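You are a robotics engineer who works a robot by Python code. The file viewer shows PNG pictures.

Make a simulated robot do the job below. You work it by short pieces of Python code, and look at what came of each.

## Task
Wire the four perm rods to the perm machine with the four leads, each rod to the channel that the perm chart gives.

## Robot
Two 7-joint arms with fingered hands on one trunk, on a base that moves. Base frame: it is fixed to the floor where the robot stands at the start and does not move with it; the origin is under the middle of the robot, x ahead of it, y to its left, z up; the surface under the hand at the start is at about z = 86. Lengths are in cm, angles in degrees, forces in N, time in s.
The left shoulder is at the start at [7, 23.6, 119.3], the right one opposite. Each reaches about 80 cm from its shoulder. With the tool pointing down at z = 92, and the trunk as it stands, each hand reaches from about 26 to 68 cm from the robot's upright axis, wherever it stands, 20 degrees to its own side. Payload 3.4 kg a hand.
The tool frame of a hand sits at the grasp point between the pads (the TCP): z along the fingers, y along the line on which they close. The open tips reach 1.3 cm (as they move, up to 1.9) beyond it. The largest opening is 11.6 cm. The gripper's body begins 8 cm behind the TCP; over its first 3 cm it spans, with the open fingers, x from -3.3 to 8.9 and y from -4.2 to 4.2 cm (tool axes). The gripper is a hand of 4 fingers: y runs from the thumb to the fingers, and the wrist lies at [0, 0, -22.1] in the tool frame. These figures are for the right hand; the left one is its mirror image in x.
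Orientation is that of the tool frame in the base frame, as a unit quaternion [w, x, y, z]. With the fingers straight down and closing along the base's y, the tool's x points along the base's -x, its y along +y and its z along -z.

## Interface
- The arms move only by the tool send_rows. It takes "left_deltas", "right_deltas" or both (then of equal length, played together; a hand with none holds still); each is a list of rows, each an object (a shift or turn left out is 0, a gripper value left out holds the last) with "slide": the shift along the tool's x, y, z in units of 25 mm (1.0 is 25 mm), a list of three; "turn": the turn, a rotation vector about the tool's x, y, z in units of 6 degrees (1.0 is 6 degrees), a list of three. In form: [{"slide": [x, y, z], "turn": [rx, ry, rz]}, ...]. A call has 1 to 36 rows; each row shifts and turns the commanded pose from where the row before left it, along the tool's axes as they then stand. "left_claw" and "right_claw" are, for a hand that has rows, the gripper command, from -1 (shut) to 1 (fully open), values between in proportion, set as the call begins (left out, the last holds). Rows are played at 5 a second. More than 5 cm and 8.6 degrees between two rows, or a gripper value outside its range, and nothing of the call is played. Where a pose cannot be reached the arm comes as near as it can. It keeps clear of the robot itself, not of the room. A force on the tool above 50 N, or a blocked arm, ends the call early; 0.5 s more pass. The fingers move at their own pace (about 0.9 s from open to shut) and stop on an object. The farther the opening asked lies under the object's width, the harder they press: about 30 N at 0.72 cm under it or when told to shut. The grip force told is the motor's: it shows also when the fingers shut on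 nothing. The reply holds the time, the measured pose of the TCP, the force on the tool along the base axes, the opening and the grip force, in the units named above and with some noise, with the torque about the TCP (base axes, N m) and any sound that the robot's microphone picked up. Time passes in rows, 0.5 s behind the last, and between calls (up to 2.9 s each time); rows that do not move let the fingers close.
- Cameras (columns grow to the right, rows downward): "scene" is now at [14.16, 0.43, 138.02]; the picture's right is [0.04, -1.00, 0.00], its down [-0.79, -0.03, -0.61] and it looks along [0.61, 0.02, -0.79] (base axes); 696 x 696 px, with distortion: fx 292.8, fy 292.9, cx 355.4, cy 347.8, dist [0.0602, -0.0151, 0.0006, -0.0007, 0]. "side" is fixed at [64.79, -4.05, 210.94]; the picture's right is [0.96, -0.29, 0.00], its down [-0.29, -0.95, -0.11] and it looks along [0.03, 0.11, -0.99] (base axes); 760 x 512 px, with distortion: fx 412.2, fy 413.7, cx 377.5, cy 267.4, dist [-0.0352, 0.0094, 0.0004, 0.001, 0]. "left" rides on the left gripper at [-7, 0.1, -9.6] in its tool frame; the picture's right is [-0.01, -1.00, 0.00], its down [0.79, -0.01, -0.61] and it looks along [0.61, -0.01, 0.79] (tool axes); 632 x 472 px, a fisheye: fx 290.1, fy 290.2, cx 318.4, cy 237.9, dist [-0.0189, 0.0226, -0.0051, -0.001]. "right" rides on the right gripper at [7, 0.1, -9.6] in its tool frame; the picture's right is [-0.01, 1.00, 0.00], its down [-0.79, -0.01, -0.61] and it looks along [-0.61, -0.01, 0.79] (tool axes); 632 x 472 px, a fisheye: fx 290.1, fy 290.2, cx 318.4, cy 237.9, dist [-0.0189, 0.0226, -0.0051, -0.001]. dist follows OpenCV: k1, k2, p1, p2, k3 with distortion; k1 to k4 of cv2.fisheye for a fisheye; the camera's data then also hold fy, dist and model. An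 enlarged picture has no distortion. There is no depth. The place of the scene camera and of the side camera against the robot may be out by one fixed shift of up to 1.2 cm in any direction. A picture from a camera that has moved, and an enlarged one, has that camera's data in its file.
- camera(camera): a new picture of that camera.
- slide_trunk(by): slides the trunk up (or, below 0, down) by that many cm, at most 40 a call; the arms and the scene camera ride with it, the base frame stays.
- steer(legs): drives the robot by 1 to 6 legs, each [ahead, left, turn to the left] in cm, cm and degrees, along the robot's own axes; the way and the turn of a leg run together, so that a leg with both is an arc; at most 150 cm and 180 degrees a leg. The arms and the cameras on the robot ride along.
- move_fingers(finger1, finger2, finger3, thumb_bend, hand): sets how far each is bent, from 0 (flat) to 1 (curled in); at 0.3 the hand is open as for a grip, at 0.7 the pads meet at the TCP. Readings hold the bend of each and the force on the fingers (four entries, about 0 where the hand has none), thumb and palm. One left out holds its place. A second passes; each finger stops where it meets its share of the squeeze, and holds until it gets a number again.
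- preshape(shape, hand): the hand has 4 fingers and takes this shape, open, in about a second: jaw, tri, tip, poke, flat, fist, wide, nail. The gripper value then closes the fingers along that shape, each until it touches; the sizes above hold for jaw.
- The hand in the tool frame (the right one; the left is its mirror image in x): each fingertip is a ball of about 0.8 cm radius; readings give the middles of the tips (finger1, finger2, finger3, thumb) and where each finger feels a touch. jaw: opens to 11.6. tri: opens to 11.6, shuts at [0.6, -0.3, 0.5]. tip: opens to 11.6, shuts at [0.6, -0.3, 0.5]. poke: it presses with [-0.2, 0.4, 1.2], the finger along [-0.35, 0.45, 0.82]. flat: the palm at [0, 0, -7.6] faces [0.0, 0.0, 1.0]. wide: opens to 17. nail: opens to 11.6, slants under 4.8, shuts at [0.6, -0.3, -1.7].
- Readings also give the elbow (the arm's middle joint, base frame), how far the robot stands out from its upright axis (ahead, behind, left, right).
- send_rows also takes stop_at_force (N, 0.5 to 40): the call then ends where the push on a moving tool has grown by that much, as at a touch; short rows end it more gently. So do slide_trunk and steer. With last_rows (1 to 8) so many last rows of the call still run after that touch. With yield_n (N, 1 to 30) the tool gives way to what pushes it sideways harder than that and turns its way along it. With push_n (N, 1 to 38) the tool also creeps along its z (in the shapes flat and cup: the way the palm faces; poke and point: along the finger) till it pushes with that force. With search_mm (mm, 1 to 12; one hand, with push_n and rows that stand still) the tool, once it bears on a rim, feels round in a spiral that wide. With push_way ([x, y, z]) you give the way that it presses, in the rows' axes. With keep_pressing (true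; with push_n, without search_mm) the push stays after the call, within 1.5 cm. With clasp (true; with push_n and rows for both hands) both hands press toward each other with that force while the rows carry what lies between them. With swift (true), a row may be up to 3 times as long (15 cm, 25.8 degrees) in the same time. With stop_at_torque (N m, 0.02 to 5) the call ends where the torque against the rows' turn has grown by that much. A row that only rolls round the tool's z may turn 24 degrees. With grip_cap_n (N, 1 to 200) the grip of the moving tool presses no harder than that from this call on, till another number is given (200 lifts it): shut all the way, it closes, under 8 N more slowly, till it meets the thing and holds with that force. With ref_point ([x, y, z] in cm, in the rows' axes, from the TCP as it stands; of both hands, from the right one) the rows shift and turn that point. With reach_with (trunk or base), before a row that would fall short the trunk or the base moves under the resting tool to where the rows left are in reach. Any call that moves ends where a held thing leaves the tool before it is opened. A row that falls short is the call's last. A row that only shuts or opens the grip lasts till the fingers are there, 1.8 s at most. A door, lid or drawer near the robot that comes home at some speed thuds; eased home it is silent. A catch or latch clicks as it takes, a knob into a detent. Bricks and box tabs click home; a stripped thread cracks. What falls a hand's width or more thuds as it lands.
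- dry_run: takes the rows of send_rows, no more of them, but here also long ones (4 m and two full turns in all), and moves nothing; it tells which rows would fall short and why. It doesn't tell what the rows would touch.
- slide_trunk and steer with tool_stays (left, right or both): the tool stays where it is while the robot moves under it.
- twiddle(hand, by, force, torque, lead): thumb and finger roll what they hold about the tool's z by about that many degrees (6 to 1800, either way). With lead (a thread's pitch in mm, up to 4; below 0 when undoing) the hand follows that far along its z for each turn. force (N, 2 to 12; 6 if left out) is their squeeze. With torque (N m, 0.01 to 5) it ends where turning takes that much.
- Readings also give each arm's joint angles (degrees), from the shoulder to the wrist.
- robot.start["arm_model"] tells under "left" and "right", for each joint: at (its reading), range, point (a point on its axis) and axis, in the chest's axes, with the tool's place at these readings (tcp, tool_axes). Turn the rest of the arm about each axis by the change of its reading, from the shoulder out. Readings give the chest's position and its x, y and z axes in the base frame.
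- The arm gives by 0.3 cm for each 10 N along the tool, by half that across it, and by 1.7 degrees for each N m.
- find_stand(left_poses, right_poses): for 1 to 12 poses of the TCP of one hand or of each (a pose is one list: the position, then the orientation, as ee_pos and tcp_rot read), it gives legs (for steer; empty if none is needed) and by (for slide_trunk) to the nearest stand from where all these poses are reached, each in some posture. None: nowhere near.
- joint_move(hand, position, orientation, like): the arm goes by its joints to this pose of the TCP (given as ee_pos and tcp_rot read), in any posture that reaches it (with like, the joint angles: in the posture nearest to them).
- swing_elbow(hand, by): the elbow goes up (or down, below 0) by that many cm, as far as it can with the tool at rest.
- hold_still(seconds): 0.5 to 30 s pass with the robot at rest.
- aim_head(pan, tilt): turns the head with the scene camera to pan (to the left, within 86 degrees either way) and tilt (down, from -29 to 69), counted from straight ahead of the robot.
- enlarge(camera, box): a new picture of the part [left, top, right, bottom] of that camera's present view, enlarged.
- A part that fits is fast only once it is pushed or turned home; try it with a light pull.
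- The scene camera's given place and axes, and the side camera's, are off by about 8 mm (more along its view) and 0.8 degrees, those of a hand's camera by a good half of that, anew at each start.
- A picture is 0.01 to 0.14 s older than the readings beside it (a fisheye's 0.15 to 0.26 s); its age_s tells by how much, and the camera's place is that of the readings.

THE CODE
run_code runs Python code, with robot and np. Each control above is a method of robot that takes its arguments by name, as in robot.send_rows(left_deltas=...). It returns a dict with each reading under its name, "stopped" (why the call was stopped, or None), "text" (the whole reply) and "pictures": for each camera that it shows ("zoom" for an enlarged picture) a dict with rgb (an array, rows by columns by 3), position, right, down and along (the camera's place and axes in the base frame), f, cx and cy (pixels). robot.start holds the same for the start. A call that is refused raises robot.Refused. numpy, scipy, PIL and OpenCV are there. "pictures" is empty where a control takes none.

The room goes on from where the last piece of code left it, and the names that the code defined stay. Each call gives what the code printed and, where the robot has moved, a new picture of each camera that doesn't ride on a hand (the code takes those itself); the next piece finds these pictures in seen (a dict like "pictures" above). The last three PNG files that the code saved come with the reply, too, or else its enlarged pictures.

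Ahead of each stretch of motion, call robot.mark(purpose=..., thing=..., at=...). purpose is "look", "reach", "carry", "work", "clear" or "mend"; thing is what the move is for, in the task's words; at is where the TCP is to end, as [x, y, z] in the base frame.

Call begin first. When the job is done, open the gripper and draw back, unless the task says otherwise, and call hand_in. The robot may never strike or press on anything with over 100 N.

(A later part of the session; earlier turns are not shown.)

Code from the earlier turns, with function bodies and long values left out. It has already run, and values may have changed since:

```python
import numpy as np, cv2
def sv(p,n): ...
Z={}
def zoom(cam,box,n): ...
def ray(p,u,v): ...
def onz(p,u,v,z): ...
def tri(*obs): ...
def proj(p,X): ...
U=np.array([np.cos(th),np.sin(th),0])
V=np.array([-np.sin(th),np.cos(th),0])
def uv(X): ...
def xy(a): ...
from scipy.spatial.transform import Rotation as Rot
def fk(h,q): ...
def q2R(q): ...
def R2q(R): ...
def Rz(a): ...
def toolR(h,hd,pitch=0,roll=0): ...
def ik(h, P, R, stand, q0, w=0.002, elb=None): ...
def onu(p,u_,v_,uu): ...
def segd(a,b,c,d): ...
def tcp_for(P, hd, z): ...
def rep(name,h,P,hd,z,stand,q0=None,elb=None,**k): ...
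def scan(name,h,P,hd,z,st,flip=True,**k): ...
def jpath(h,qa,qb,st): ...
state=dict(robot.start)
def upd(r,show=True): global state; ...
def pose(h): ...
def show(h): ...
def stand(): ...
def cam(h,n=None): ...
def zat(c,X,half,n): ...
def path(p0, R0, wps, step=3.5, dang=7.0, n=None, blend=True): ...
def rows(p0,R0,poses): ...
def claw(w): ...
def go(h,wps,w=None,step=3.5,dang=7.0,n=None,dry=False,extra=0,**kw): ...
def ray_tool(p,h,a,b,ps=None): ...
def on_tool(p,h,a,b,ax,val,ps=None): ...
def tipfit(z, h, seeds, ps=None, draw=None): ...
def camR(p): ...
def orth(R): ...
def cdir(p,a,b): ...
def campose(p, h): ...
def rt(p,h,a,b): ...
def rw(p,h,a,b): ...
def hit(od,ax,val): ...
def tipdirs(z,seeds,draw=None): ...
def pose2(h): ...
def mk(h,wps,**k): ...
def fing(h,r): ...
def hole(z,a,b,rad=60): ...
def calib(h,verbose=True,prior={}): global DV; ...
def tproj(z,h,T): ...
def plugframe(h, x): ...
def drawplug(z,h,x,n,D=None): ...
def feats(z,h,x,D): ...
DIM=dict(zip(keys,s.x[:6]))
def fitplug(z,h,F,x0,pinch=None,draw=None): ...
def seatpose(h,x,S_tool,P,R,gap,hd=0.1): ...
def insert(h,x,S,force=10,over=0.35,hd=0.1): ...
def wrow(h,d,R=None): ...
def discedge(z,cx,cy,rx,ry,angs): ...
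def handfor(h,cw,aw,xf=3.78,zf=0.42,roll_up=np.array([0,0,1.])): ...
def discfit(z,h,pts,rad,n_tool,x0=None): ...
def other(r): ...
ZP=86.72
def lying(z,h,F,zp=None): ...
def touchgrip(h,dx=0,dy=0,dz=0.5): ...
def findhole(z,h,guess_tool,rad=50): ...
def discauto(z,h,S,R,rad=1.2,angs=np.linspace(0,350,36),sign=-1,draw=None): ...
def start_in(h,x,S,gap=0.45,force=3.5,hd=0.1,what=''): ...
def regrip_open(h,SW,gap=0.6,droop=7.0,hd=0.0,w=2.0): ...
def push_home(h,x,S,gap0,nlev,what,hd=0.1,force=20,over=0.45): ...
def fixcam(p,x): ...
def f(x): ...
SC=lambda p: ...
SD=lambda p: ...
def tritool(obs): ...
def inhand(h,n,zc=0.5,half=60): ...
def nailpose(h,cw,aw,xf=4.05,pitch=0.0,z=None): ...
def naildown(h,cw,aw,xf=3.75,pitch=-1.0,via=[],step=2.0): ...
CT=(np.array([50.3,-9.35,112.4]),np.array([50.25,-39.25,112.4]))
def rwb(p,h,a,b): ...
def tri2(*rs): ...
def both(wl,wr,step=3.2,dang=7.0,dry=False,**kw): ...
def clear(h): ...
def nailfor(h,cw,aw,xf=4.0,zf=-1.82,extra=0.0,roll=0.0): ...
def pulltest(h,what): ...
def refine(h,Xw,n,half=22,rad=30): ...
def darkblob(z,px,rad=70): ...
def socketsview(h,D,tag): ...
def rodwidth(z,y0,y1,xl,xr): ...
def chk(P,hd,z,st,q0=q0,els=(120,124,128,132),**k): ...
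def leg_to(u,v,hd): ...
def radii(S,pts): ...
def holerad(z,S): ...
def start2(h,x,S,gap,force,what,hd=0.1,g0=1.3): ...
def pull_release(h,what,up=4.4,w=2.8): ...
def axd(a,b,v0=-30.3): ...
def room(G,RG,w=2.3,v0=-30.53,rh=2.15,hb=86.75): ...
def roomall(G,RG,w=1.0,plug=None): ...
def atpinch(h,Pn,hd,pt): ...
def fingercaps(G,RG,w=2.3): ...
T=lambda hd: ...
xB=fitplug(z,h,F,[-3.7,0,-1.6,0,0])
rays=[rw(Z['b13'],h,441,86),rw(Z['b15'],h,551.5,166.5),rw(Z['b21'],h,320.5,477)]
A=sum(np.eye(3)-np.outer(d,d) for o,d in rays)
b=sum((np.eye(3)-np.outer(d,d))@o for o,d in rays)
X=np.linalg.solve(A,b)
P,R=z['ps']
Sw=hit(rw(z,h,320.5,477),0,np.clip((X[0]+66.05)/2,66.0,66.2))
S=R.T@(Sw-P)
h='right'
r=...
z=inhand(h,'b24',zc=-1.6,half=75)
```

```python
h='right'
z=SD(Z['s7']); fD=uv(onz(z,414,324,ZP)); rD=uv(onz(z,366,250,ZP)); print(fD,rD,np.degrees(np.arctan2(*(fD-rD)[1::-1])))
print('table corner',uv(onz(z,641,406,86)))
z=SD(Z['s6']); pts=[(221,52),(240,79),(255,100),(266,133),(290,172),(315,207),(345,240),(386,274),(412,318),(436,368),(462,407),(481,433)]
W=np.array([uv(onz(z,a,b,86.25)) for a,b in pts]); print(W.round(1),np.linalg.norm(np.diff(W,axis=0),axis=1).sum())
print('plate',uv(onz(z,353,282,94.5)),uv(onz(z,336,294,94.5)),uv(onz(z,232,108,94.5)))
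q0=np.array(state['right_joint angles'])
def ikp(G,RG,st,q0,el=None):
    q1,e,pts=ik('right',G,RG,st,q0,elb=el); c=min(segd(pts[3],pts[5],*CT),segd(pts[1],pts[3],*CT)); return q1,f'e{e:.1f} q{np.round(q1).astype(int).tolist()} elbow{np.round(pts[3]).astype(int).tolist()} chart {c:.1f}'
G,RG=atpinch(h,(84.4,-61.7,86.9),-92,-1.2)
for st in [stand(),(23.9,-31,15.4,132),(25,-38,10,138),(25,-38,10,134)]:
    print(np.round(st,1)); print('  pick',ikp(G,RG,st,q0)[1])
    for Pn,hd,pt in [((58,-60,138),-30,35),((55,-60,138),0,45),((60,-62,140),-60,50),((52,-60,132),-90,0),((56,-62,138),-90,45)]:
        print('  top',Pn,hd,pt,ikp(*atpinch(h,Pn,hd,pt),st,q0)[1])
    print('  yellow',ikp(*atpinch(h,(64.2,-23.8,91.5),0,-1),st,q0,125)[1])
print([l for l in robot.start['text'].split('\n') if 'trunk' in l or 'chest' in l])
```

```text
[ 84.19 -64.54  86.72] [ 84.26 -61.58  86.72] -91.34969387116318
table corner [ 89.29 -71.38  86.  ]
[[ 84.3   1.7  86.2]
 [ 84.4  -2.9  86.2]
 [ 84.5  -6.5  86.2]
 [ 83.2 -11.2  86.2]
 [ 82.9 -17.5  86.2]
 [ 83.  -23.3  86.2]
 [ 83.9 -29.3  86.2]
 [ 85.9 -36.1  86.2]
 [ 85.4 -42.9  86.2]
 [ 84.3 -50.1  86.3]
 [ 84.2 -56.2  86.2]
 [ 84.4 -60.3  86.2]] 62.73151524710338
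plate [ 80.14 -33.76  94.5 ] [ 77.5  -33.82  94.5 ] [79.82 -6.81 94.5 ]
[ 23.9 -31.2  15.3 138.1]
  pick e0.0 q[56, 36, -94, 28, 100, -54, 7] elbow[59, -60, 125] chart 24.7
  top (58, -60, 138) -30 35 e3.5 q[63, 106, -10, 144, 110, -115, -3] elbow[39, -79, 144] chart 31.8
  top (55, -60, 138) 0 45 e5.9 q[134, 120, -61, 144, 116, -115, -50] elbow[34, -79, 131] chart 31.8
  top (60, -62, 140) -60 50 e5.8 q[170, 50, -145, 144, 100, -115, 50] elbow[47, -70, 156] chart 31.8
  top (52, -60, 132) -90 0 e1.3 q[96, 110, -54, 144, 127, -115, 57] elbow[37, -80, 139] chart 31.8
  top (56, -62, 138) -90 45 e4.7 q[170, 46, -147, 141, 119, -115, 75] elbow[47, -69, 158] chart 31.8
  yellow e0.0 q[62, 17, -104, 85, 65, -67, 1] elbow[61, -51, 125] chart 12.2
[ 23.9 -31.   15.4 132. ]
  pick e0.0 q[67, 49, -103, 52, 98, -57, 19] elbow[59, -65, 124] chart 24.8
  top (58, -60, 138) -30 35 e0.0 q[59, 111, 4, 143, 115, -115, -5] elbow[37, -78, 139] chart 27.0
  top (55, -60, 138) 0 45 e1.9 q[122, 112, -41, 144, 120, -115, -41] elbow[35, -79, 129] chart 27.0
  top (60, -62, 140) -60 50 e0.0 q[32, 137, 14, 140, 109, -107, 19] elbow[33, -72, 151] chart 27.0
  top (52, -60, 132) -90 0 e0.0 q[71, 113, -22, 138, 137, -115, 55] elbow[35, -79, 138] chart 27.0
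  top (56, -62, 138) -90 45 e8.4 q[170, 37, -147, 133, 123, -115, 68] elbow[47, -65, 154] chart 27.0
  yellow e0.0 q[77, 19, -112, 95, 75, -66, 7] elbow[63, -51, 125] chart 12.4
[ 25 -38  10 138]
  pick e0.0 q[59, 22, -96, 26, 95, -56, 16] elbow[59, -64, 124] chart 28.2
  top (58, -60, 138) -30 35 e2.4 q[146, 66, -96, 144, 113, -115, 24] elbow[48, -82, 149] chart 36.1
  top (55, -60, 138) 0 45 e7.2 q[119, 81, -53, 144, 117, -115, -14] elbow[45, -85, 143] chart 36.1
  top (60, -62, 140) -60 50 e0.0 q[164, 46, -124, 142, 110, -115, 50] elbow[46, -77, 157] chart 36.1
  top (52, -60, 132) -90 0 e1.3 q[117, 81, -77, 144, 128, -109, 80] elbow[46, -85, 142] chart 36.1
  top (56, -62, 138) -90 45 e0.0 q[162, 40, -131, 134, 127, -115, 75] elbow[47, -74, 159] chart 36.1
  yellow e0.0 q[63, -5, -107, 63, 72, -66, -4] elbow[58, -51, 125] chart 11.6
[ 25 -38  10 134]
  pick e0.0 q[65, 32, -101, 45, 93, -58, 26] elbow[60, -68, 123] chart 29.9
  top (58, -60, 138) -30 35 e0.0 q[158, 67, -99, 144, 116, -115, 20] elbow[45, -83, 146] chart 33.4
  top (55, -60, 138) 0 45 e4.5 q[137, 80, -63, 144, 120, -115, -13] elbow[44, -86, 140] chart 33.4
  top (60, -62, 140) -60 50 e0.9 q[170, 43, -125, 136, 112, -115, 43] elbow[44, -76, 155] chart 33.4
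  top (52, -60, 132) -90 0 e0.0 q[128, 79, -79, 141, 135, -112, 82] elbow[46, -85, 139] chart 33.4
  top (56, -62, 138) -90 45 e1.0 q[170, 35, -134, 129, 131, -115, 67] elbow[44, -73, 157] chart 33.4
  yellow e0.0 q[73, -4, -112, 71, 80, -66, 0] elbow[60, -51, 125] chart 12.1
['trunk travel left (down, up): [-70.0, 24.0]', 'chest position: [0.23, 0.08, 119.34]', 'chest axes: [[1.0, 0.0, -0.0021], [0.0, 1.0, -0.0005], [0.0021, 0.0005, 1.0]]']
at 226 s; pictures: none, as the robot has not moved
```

```python
h='right'
def Rtilt(hd,tilt,pt=-1.2,az=-15):  # tilt fingers outward (toward azimuth az) by tilt degrees
    ax=np.array([np.sin(np.radians(az)),-np.cos(np.radians(az)),0]); return Rot.from_rotvec(ax*np.radians(tilt)).as_matrix()@toolR('right',hd,pitch=pt)
def atp(Pn,R): return np.array(Pn,float)-R@np.array([-1.9,0,-1.7]),R
st=stand(); G,RG=atpinch(h,(84.25,-62.8,86.9),-91,-1.2); qp,s=ikp(G,RG,st,q0); print(s)
for Pn in [(68,-63,143),(72,-64,143),(70,-62,146)]:
    for hd in (-90,-45,0):
        print(Pn,hd,[ (t,ikp(*atp(Pn,Rtilt(hd,t)),st,qp)[1].split(' chart')[0]) for t in (25,50)])
print(Rtilt(0,40)[:,2])
go(h,[(np.array([70,-45,96.]),toolR(h,-45)),(G+[0,0,6],RG),(G,RG)],dry=True)
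```

```text
e0.0 q[56, 37, -94, 28, 101, -54, 5] elbow[59, -61, 125] chart 25.0
(68, -63, 143) -90 [(25, 'e0.0 q[38, 117, -1, 121, 110, -95, 39] elbow[38, -77, 150]'), (50, 'e0.0 q[97, 103, -48, 141, 81, -100, 46] elbow[40, -80, 139]')]
(68, -63, 143) -45 [(25, 'e0.0 q[45, 106, -2, 123, 105, -106, -3] elbow[41, -79, 145]'), (50, 'e0.0 q[96, 107, -48, 143, 83, -98, 0] elbow[38, -80, 139]')]
(68, -63, 143) 0 [(25, 'e0.0 q[60, 98, -13, 123, 99, -115, -48] elbow[43, -79, 142]'), (50, 'e0.0 q[95, 111, -47, 143, 84, -96, -47] elbow[36, -80, 139]')]
(72, -64, 143) -90 [(25, 'e0.0 q[129, 85, -85, 113, 90, -115, 39] elbow[48, -77, 142]'), (50, 'e0.0 q[94, 99, -52, 135, 75, -97, 43] elbow[42, -79, 140]')]
(72, -64, 143) -45 [(25, 'e0.0 q[156, 86, -111, 115, 92, -115, -5] elbow[46, -78, 142]'), (50, 'e0.0 q[92, 103, -51, 136, 77, -95, -2] elbow[40, -80, 140]')]
(72, -64, 143) 0 [(25, 'e0.0 q[36, 110, -1, 116, 103, -100, -54] elbow[40, -78, 147]'), (50, 'e0.0 q[90, 107, -49, 137, 78, -93, -49] elbow[38, -80, 140]')]
(70, -62, 146) -90 [(25, 'e0.0 q[162, 79, -115, 113, 98, -115, 44] elbow[47, -77, 145]'), (50, 'e0.0 q[100, 92, -49, 134, 78, -107, 45] elbow[45, -78, 140]')]
(70, -62, 146) -45 [(25, 'e0.6 q[170, 80, -123, 115, 99, -115, -1] elbow[46, -77, 145]'), (50, 'e0.0 q[98, 95, -47, 136, 80, -106, 0] elbow[43, -79, 140]')]
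(70, -62, 146) 0 [(25, 'e0.0 q[32, 119, 5, 115, 112, -98, -54] elbow[38, -76, 151]'), (50, 'e0.0 q[96, 99, -45, 136, 81, -105, -47] elbow[42, -79, 140]')]
[ 0.6  -0.17 -0.78]
17 every row is in reach
right fingertips at the last pose, as now bent (base frame): [[99.7, -31.3, 87.0], [100.9, -34.9, 86.9], [96.9, -36.0, 86.9], [95.9, -32.4, 87.0]]
at 226 s; pictures: scene, side
```

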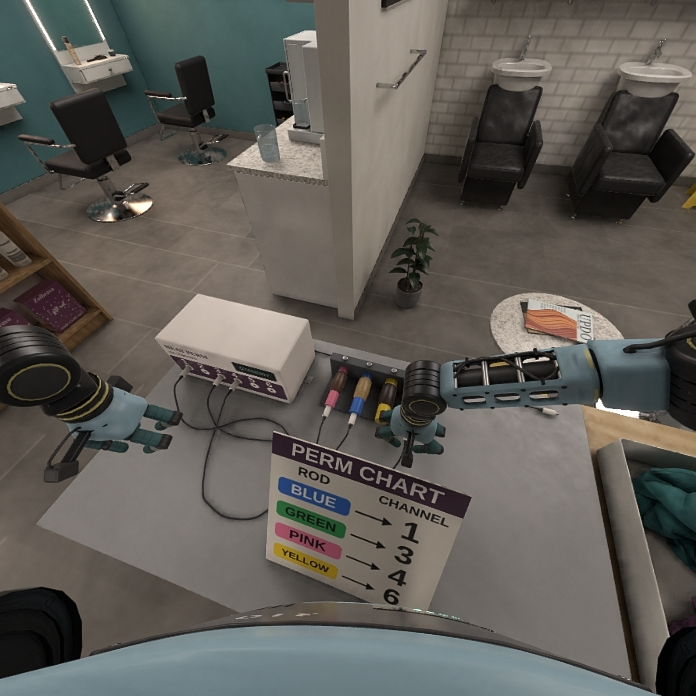

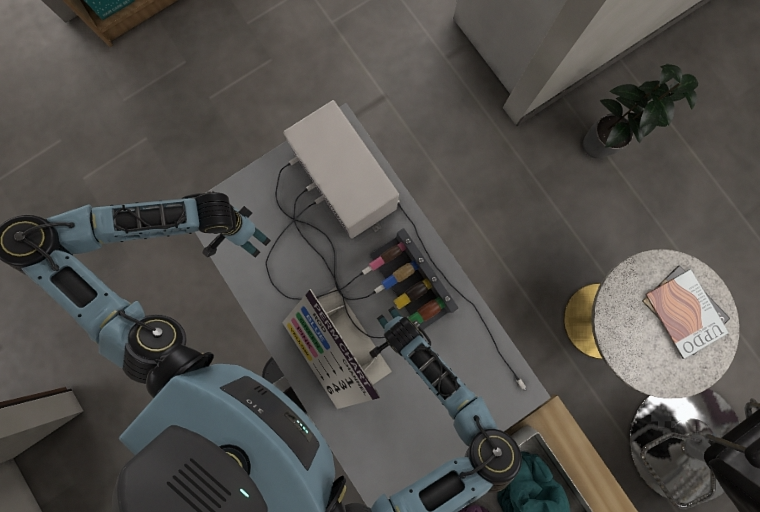

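```python
h='right'
robot.mark(purpose='reach',thing='lead D plug (for the yellow rod)',at=xy(G).tolist())
r=go(h,[(np.array([68,-43,96.]),toolR(h,-35,pitch=-1)),(G+[-1.5,1.0,7.5],RG),(G+[0,0,4.0],RG)],w=2.3,dang=8,extra=3)
fing(h,r); print(pose2(h)[0],stand())
z=zat(h,[84.25,-63.0,86.7],50,'d1'); z['ps']=pose2(h)
```

```text
t 230.0 stopped: None
right tcp [ 84.11 -60.94  89.38] hd -91.2 pitch -1.3 z [ 0.    0.02 -1.  ] F [-0.09 -0.29 -0.2 ] w 2.22 grip 0.0 q [  67.   48. -108.   50.  103.  -53.   16.] elbow [ 59. -65. 129.]
["right joints allow a turn about the tool's z of: [160.0, -180.0]"]
[[1.84, 1.96, -1.76], [-1.93, 2.05, -1.8], [-1.94, -1.95, -1.73], [1.85, -1.94, -1.72]] [0.1, 0.0, 0.1, 0.0, 0.0, 0.0] []
[ 84.19 -60.97  89.3 ] (np.float64(23.9359211917633), np.float64(-31.29565747354889), 15.299999999999997, np.float64(137.72))
Traceback (most recent call last):
  File "code156", line 5, in <module>
    z=zat(h,[84.25,-63.0,86.7],50,'d1'); z['ps']=pose2(h)
  File "code13", line 7, in zat
    p=cam(c); u_,v_=proj(p,xy(X)); H,Wd=p['rgb'].shape[:2]
                    ~~~~^^^^^^^^^
  File "code4", line 24, in proj
    if p['model']=='fisheye': return cv2.fisheye.projectPoints(c.reshape(1,1,3),np.zeros(3),np.zeros(3),K,np.array(p['dist'],float))[0][0,0]
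                                                               ~~~~~~~~~^^^^^^^
ValueError: cannot reshape array of size 36 into shape (1,1,3)
at 230 s; pictures: scene, side
```

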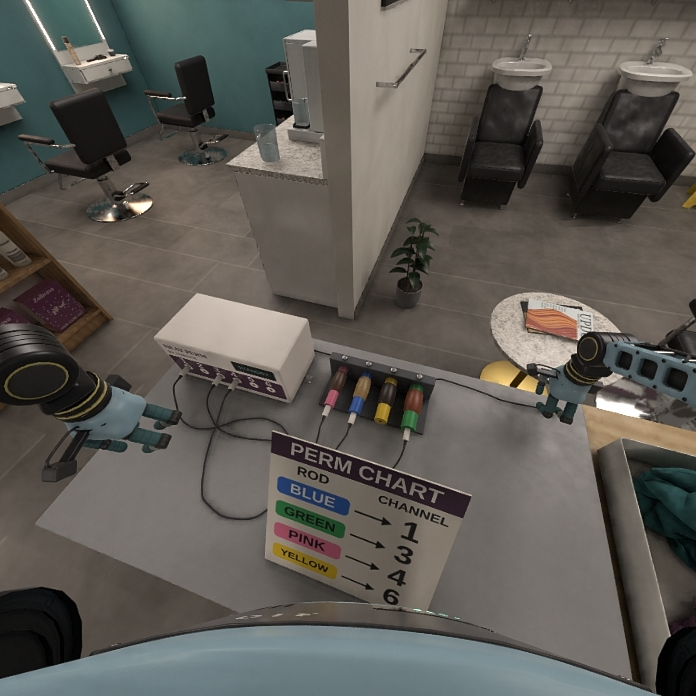

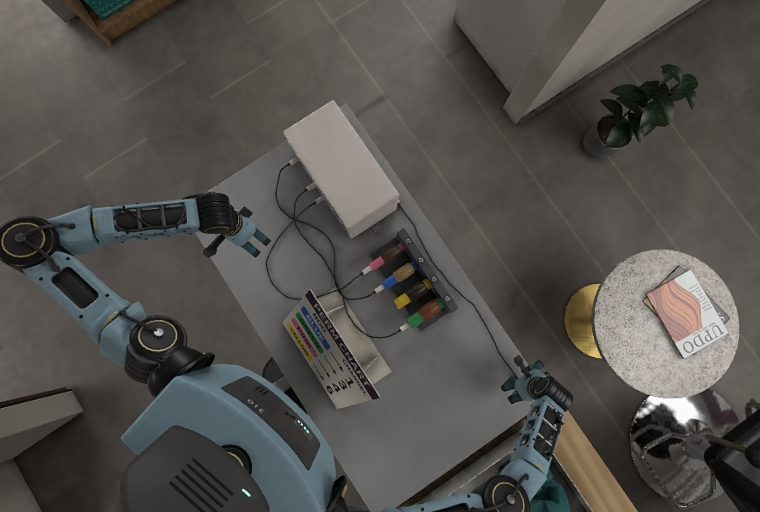

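```python
W=np.array([0,0,1.]); print(U,V,xy([84,-61,85]))
h='right'
z=zat(h,[84.25,-63.0,86.7],50,'d1'); z['ps']=pose2(h)
zs=zoom('side',[385,190,415,220],'s8')
```

```text
[0.96 0.29 0.  ] [-0.29  0.96  0.  ] [ 98.16 -33.78  85.  ]
at 230 s; pictures: d1.png, s8.png
```

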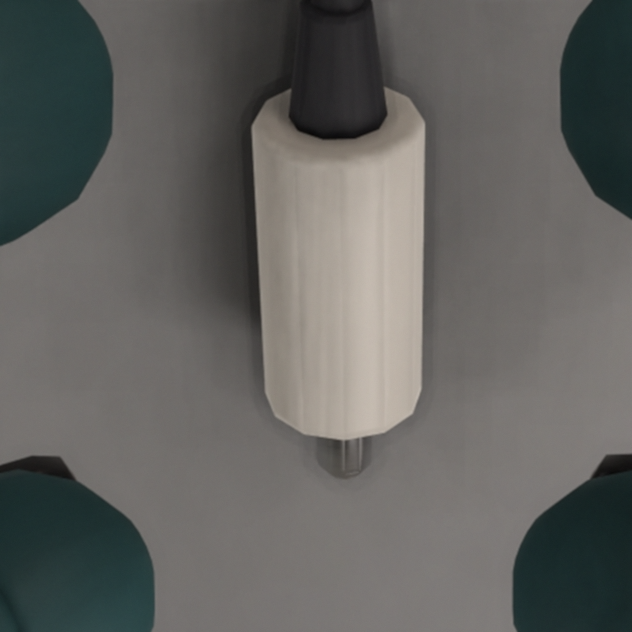

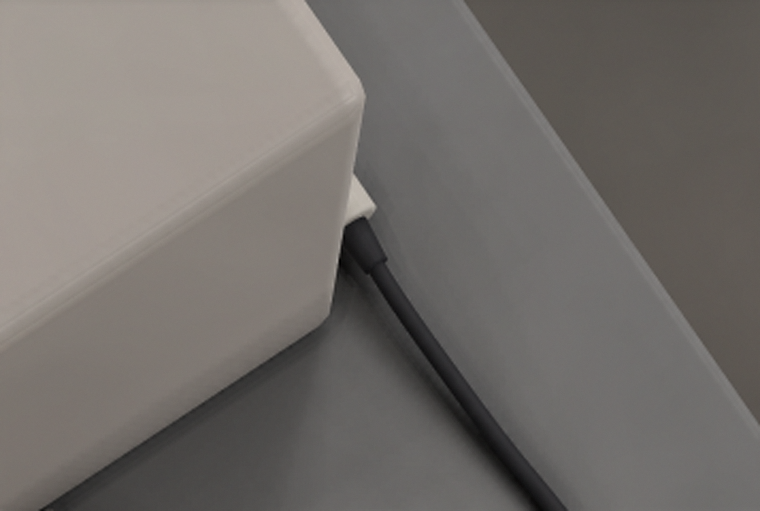

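```python
h='right'
cw,aw=lying(Z['d1'],h,dict(fl=264,fr=422,fb=439,bl=251,br=425,pb=478,px=344))
hdD=np.degrees(np.arctan2(aw[1],aw[0]))
qp=np.array(state['right_joint angles']); st=stand()
def lift_wps(pn0,hd0):
    return [atp(pn0+[-1.0,0,3.5],toolR(h,hd0,pitch=-1.2)),atp((76,-65,104),Rtilt(-88,8,az=25)),atp((72,-66,122),Rtilt(-75,24,az=30)),atp((69,-63,143),Rtilt(-55,44,az=35))]
def down_wps():
    return [atp((65,-62,122),Rtilt(-30,22,az=35)),atp((62.5,-57,105),Rtilt(-10,4,az=35)),atp((62.3,-44,98),toolR(h,-2,pitch=-1.2)),atp((62.3,-27,97),toolR(h,0,pitch=-1.2)),atp((62.5,-23.85,94.5),toolR(h,0,pitch=-1.2)),atp((62.6,-23.85,91.6),toolR(h,0,pitch=-1.2))]
q=qp
for w_ in lift_wps(cw-aw*1.8,hdD)+down_wps():
    q,s=ikp(*w_,st,q); print(w_[0].round(1),s)
P,R=pose2(h); prev=(P,R); rr=rows(P,R,lift_wps(cw-aw*1.8,hdD)[1:]+down_wps())
print(robot.dry_run(right_deltas=rr)['text'])
```

```text
front [ 84.28 -64.43 -90.09] res [ 1.  -1.2  0.3  0.6 -0.5 -0.5  0.1]
[ 83.3 -60.7  88.6] e0.0 q[66, 48, -108, 51, 103, -52, 16] elbow[59, -65, 129] chart 28.8
[ 76.1 -63.  102.5] e0.0 q[77, 86, -100, 102, 84, -59, 30] elbow[48, -77, 136] chart 31.6
[ 72.  -63.8 120.7] e0.0 q[90, 112, -84, 124, 96, -71, 11] elbow[36, -80, 138] chart 31.6
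[ 68.8 -60.8 141.8] e0.0 q[108, 111, -61, 122, 115, -87, -1] elbow[37, -80, 137] chart 31.6
[ 63.9 -60.6 120.2] e0.0 q[94, 125, -86, 141, 97, -75, -29] elbow[30, -79, 137] chart 31.6
[ 60.7 -56.6 103.2] e0.0 q[77, 99, -106, 137, 69, -65, -24] elbow[42, -79, 137] chart 24.4
[ 60.4 -43.9  96.3] e0.0 q[68, 63, -107, 125, 61, -67, -4] elbow[56, -71, 131] chart 13.1
[ 60.4 -27.   95.3] e0.0 q[66, 27, -102, 103, 65, -74, 7] elbow[62, -56, 127] chart 11.7
[ 60.6 -23.8  92.8] e0.0 q[64, 20, -102, 93, 64, -72, 5] elbow[61, -52, 125] chart 11.1
[ 60.7 -23.8  89.9] e0.0 q[61, 18, -103, 88, 63, -69, 4] elbow[61, -52, 124] chart 10.9
every row is in reach
right fingertips at the last pose, as now bent (base frame): [[62.6, -3.6, 91.7], [66.2, -2.5, 91.6], [67.3, -6.2, 91.6], [63.7, -7.4, 91.7]]
at 230 s; pictures: scene, side
```

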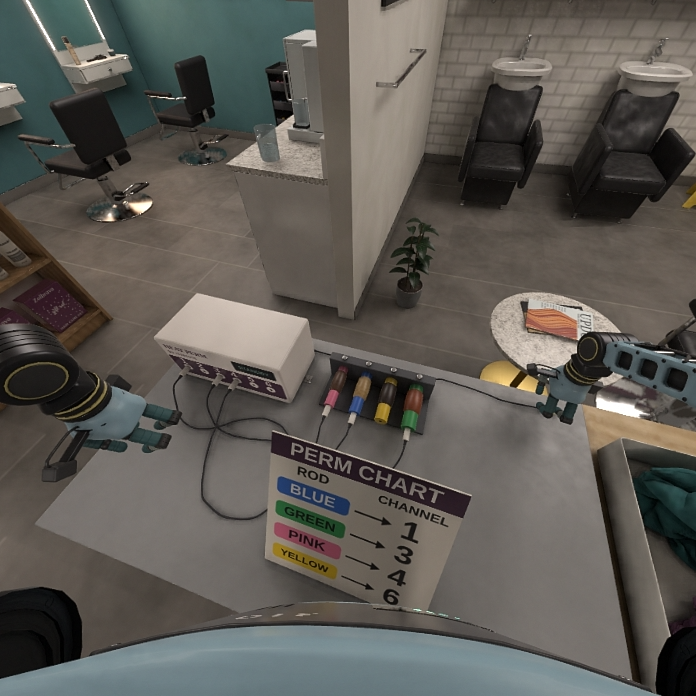

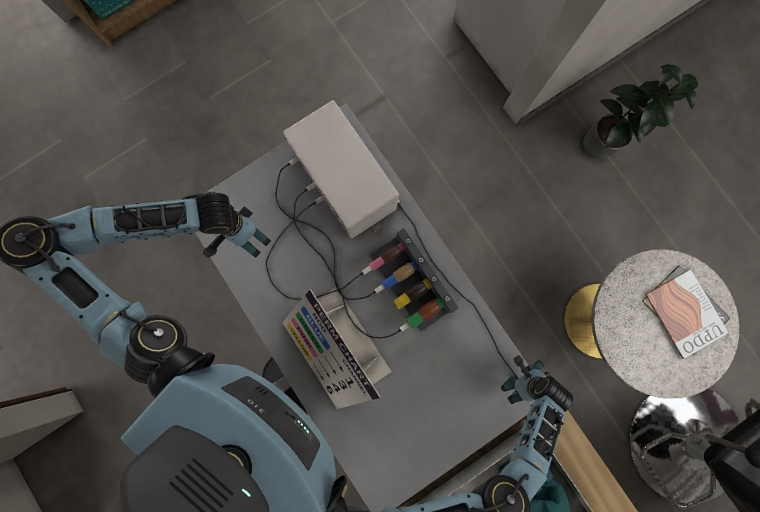

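```python
h='right'
G,RG=atpinch(h,cw-aw*1.8,hdD,-1.0); G[2]=85.2; print(G)
robot.mark(purpose='reach',thing='lead D plug (for the yellow rod)',at=xy(G).tolist())
P,R=pose2(h)
ps=path(P,R,[(G+[0,0,0.5],RG)],step=1.0,dang=4)
r=upd(robot.send_rows(right_deltas=rows(P,R,ps)+[wrow(h,[0,0,-0.16],RG)]*7,stop_at_force=4.5)); show(h); fing(h,r); other(r); print(pose2(h)[0])
z=inhand(h,'d2',zc=-1.3,half=70)
```

```text
[ 84.28 -60.7   85.2 ]
t 233.3 stopped: stopped in row 12 (right hand): the force on the tool changed by as much as was asked; the commanded pose now lies on the row's line, as far along as the tool got
right tcp [ 84.42 -60.54  85.27] hd -90.2 pitch -0.7 z [ 0.    0.01 -1.  ] F [ 0.79 -0.14  1.3 ] w 2.26 grip 0.1 q [  59.   37. -104.   30.  108.  -52.    6.] elbow [ 59. -61. 125.]
[[1.84, 1.96, -1.76], [-1.87, 1.91, -1.78], [-1.91, -2.03, -1.8], [1.85, -1.94, -1.72]] [0.0, 0.5, 0.1, 0.1, 0.1, 0.1] ['right_touch: [-, [-2.34, 1.72, -0.96], -, -]']
["stopped in row 12 (right hand): the force on the tool changed by as much as was asked; the commanded pose now lies on the row's line, as far along as the tool got"]
[ 84.38 -60.57  85.17]
at 233 s; pictures: scene, side, d2.png
```

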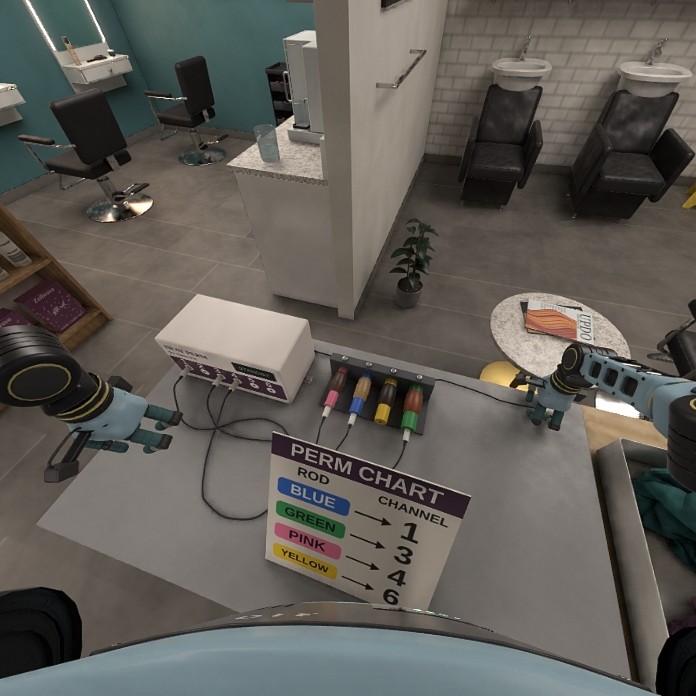

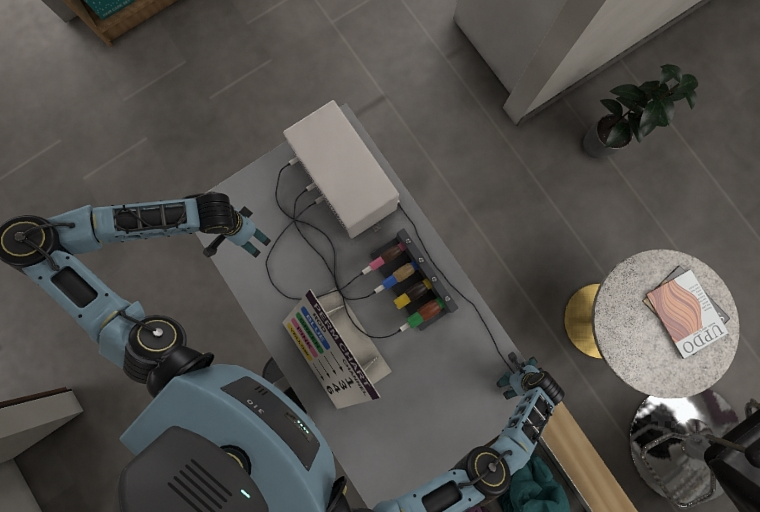

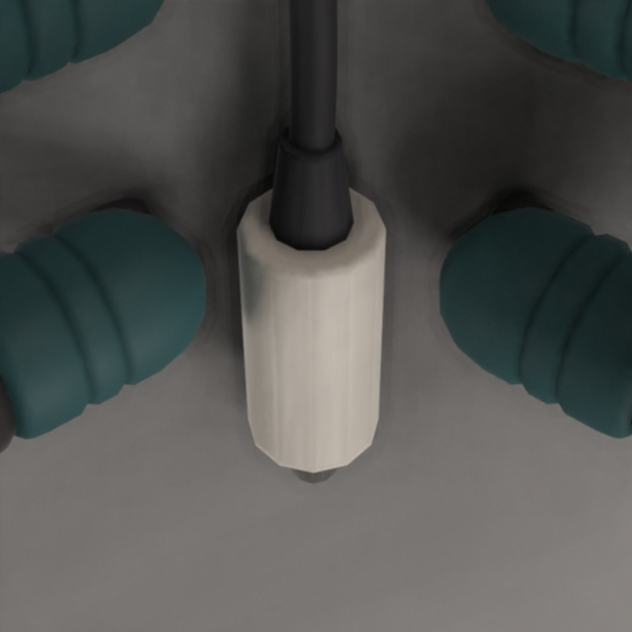

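```python
h='right'
P,R=pose2(h); pn=P+R@np.array([-1.9,0,-1.7]); G,RG=atpinch(h,pn+[-0.08,-0.08,-0.2],hdD,-1.4)
r=upd(robot.send_rows(right_deltas=rows(P,R,[(G,RG)])+[{},{},{}],right_claw=-1,grip_cap_n=8)); show(h); fing(h,r); other(r)
z=inhand(h,'d3',zc=-1.3,half=70)
robot.mark(purpose='carry',thing='lead D (draw it out from behind the rack, plug to the yellow rod)',at=xy([60.7,-23.85,89.9]).tolist())
r=upd(robot.send_rows(right_deltas=[wrow(h,[0,0,0.8]),wrow(h,[-0.3,0,0.8])])); show(h); fing(h,r); other(r)
z=inhand(h,'d4',zc=-1.3,half=70)
```

```text
t 234.8 stopped: None
right tcp [ 84.28 -60.61  85.02] hd -90.2 pitch -1.7 z [ 0.    0.03 -1.  ] F [ 0.54 -0.27  4.2 ] w 0.15 grip 7.7 q [  58.   37. -103.   30.  109.  -52.    4.] elbow [ 59. -61. 125.]
[[1.92, 0.73, -1.68], [-1.95, 1.18, -1.81], [-1.95, -1.3, -1.8], [1.92, -0.66, -1.67]] [0.0, 4.7, 4.8, 0.0, 0.0, 0.1] ['right_touch: [-, [-2.03, 0.66, -1.54], [-1.92, -0.77, -1.59], -]']
[]
t 236.0 stopped: None
right tcp [ 84.03 -60.62  86.46] hd -90.2 pitch -1.6 z [-0.    0.03 -1.  ] F [-0.23 -0.77 -0.5 ] w 0.15 grip 7.8 q [  61.   42. -105.   40.  105.  -52.   10.] elbow [ 59. -63. 127.]
[[1.92, 0.73, -1.68], [-1.95, 1.18, -1.81], [-1.95, -1.3, -1.8], [1.92, -0.66, -1.67]] [0.0, 6.3, 6.3, 0.0, 0.0, 0.0] ['right_touch: [-, [-1.78, 0.54, -1.78], [-1.97, -0.68, -1.67], -]']
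[]
at 236 s; pictures: scene, side, d3.png, d4.png
```

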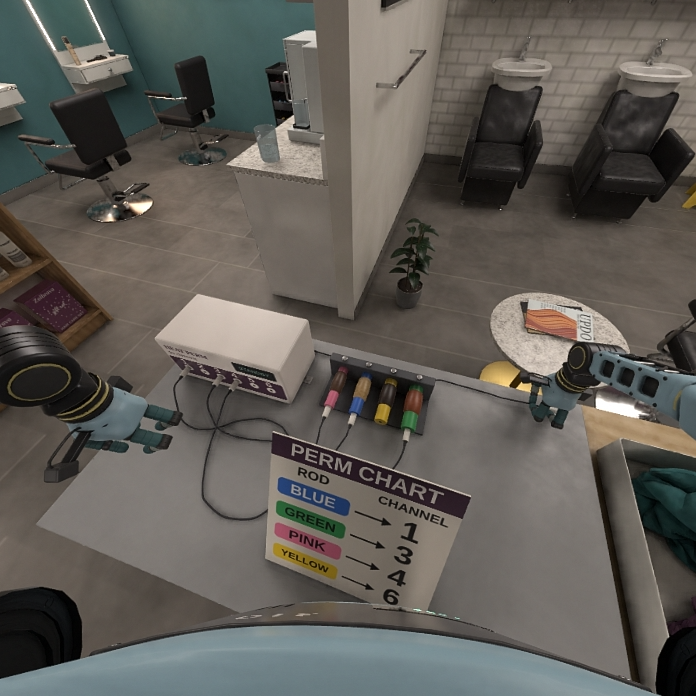

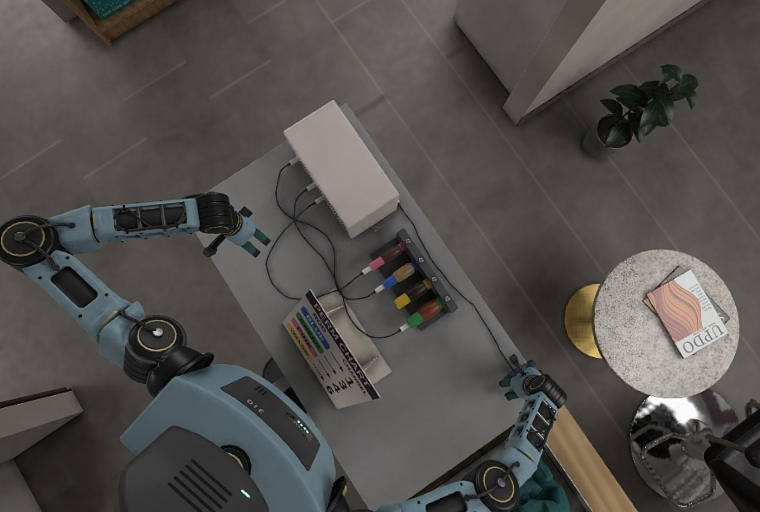

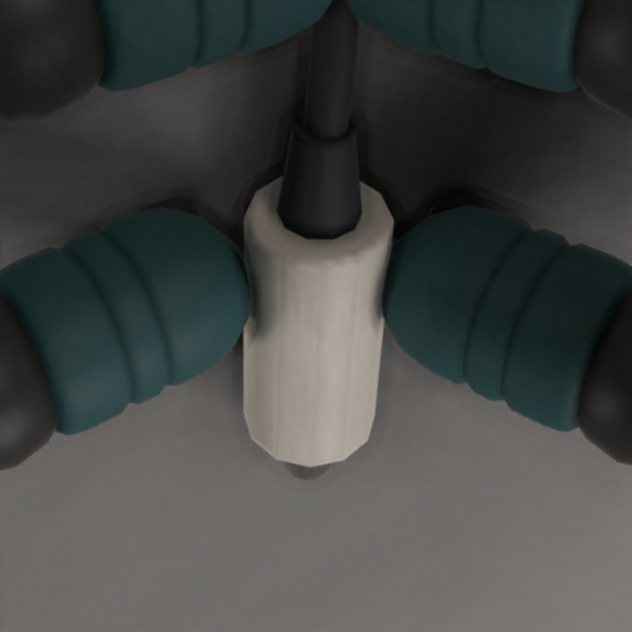

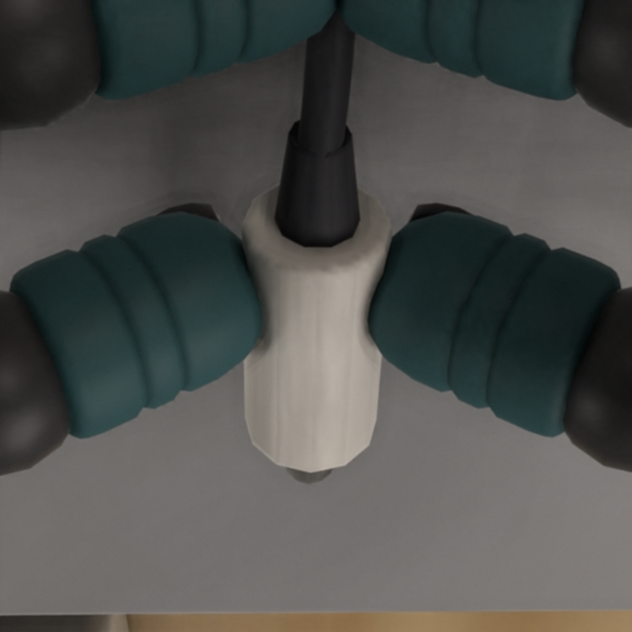

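```python
h='right'
P,R=pose2(h); pn=P+R@np.array([-1.9,0,-1.7])
wps=lift_wps(pn,hdD)[1:]
ps=path(P,R,wps,step=3.2,dang=7); print(len(ps))
r=upd(robot.send_rows(right_deltas=rows(P,R,ps))); show(h); fing(h,r); other(r)
zs=zoom('side',[400,230,560,400],'s9')
zs=zoom('scene',[380,330,560,480],'s10')
z=inhand(h,'d5',zc=-1.3,half=70)
```

```text
21
t 240.8 stopped: None
right tcp [ 68.76 -60.82 141.81] hd -53.9 pitch -1.0 z [ 0.55  0.42 -0.72] F [ 0.2  -0.37  0.4 ] w 0.14 grip 7.4 q [114. 110. -66. 122. 114. -89.  -1.] elbow [ 37. -80. 136.]
[[1.96, 0.86, -1.83], [-1.91, 1.13, -1.94], [-1.95, -1.3, -1.8], [1.92, -0.66, -1.67]] [0.1, 6.1, 6.1, 0.0, 0.1, 0.0] ['right_touch: [-, [-1.76, 0.59, -1.78], [-1.9, -0.65, -1.72], -]']
[]
at 241 s; pictures: scene, side, s9.png, s10.png, d5.png
```

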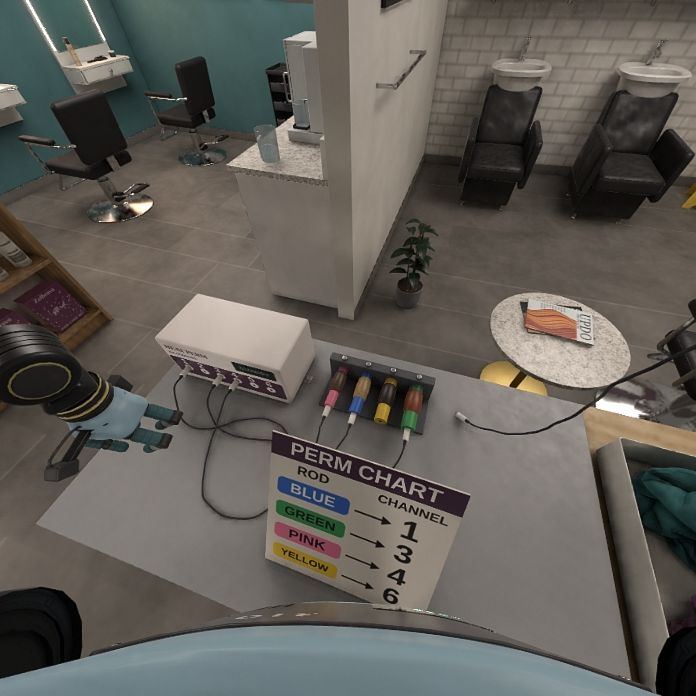

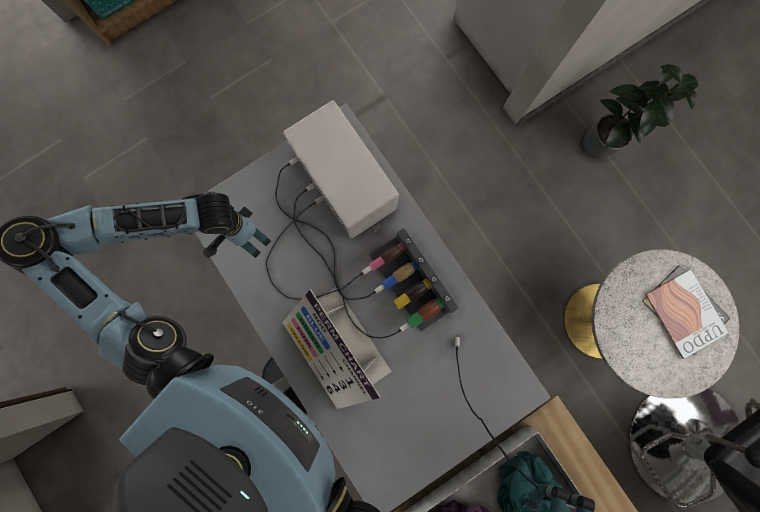

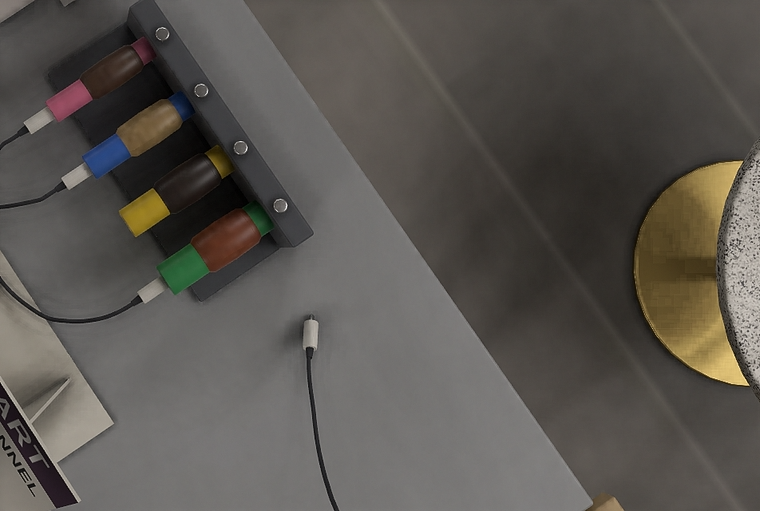

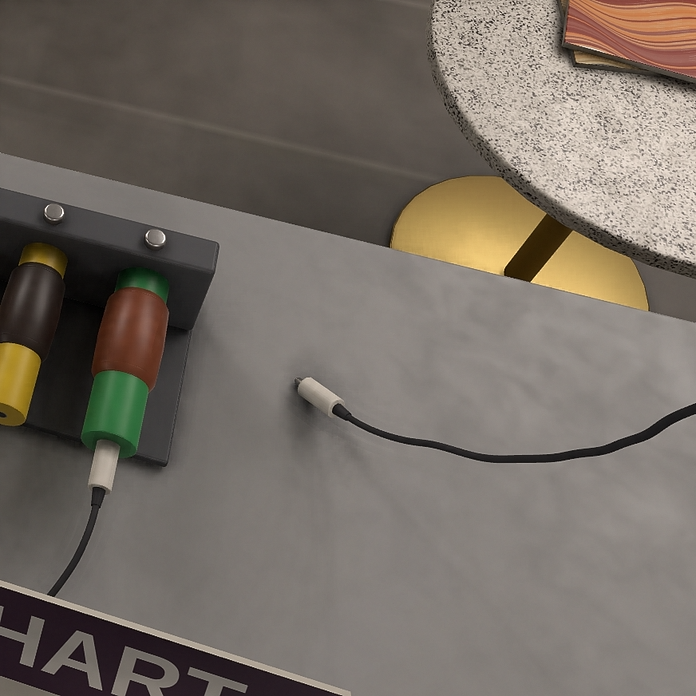

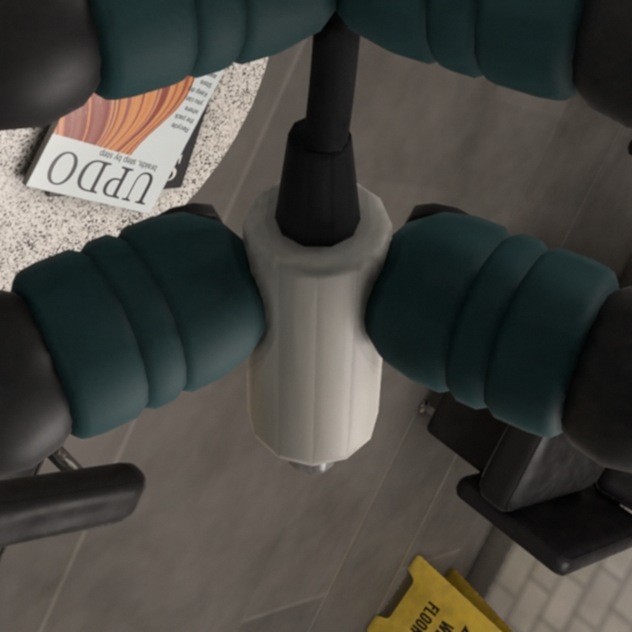

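```python
h='right'
P,R=pose2(h); wps=down_wps()
ps=path(P,R,wps[:4],step=3.4,dang=7); ps=ps[:-2]
ps+=path(*ps[-1],[wps[4],wps[5]],step=2.2,n=6)
print(len(ps),[roomall(p_,R_,w=0.6,plug=[-3.75,0,-1.6,0,0])['rod'] for p_,R_ in ps[-9:]],[p_.round(1).tolist() for p_,R_ in ps[-9:]])
r=upd(robot.send_rows(right_deltas=rows(P,R,ps)+[{},{},{}])); show(h); fing(h,r); other(r); print(pose2(h)[0],clear(h))
p=cam(h,'d6'); z=inhand(h,'d7',zc=-1.6,half=75)
```

```text
27 [6.48, 4.85, 3.92, 3.54, 3.53, 2.43, 0.99, 0.63, 0.59] [[60.4, -37.0, 95.9], [60.4, -33.7, 95.7], [60.4, -30.6, 95.6], [60.4, -29.4, 95.1], [60.5, -27.7, 94.4], [60.5, -25.7, 93.4], [60.6, -24.3, 92.2], [60.6, -23.8, 90.9], [60.7, -23.8, 89.9]]
t 247.4 stopped: None
right tcp [ 60.85 -23.96  90.16] hd 0.0 pitch -1.0 z [-0.02 -0.   -1.  ] F [0.24 0.45 0.3 ] w 0.11 grip 8.2 q [  68.   16. -111.   88.   68.  -64.    7.] elbow [ 62. -51. 127.]
[[1.96, 0.86, -1.83], [-1.9, 1.09, -1.88], [-1.95, -1.3, -1.8], [1.92, -0.66, -1.67]] [0.0, 5.7, 6.1, 0.0, 0.0, 0.0] ['right_touch: [-, [-1.73, 0.57, -1.6], [-1.97, -0.75, -1.68], -]']
[]
[ 60.93 -23.91  90.1 ] 10.9
at 248 s; pictures: scene, side, d6.png, d7.png
```

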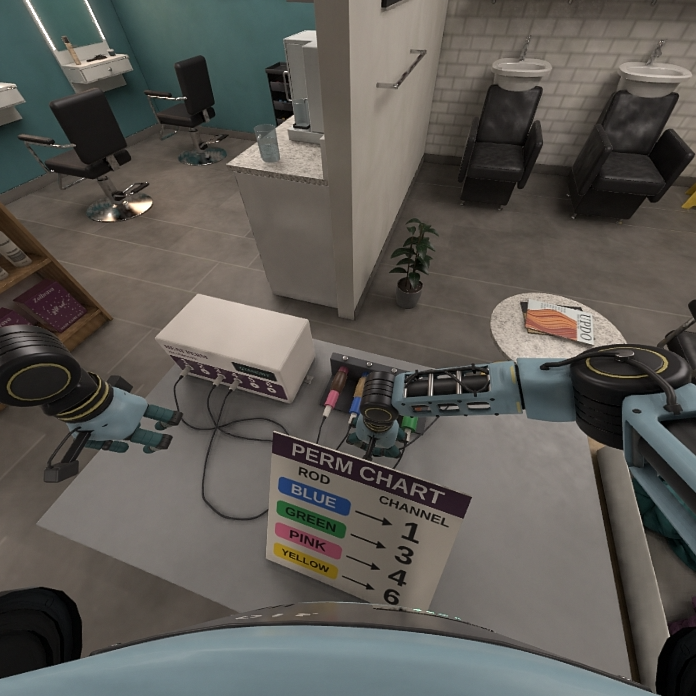

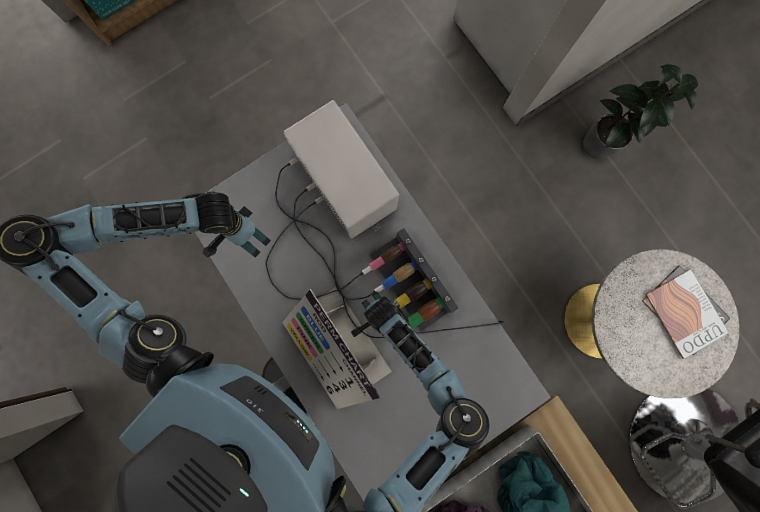

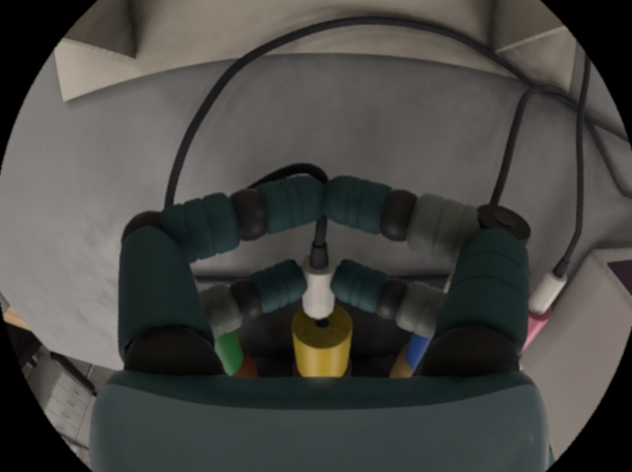

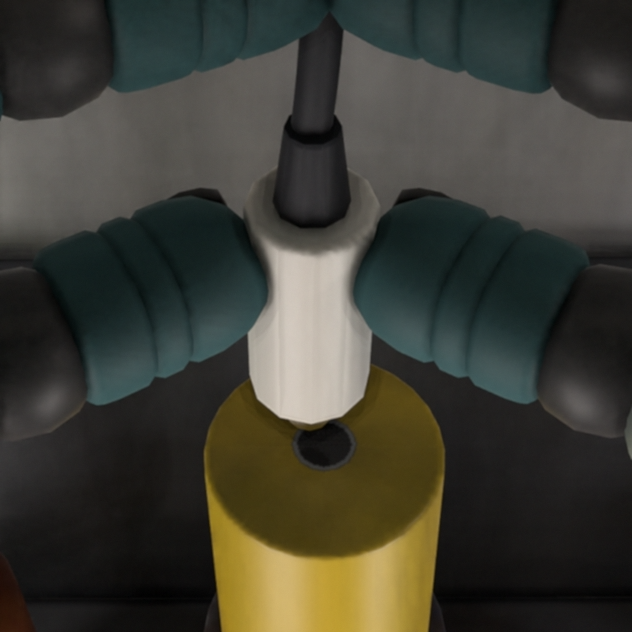

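```python
h='right'
z=Z['d7']; P,R=z['ps']
F=dict(eb=144,el=285,er=342,kb=228,kl=274,kr=351,bl=244,br=380,fb=424,fl=249,fr=372,pb=432,px=310)
xD=fitplug(z,h,F,[-3.7,0,-1.5,0,0],draw='d8.png')
ring=[(292,445),(356,445),(324,471)]
for ax,val in [(0,66.0),(0,66.15),(2,91.47)]:
    X=hit(rw(z,h,324,445),ax,val); S0=R.T@(X-P); print(X,S0,radii(S0,ring),radii(S0,[(204,458),(445,458)]))
c,aa,l,up=plugframe(h,xD); print('pin tip world',P+R@(c+aa*DIM['pin']),'axis',R@aa, 'pinch-line z',(c-aa*(c[0]+1.9)/aa[0]))
zs=zoom('side',[400,280,520,360],'s11')
```

```text
plug [-3.76 -0.05 -1.51 -0.65 -1.29] sd [0.06 0.01 0.05 0.15 0.44] rms 0.74 pin tip [-4.72 -0.06 -1.49]
[ 66.   -23.81  91.56] [-5.04  0.11 -1.56] [0.39 0.39 0.37] [1.47 1.48]
[ 66.15 -23.81  91.45] [-5.2   0.11 -1.45] [0.4  0.4  0.38] [1.49 1.5 ]
[ 66.12 -23.81  91.47] [-5.16  0.11 -1.47] [0.4  0.4  0.38] [1.48 1.49]
pin tip world [ 65.68 -23.98  91.49] axis [ 1.   -0.01 -0.04] pinch-line z [-1.9  -0.03 -1.55]
at 248 s; pictures: d8.png, s11.png
```

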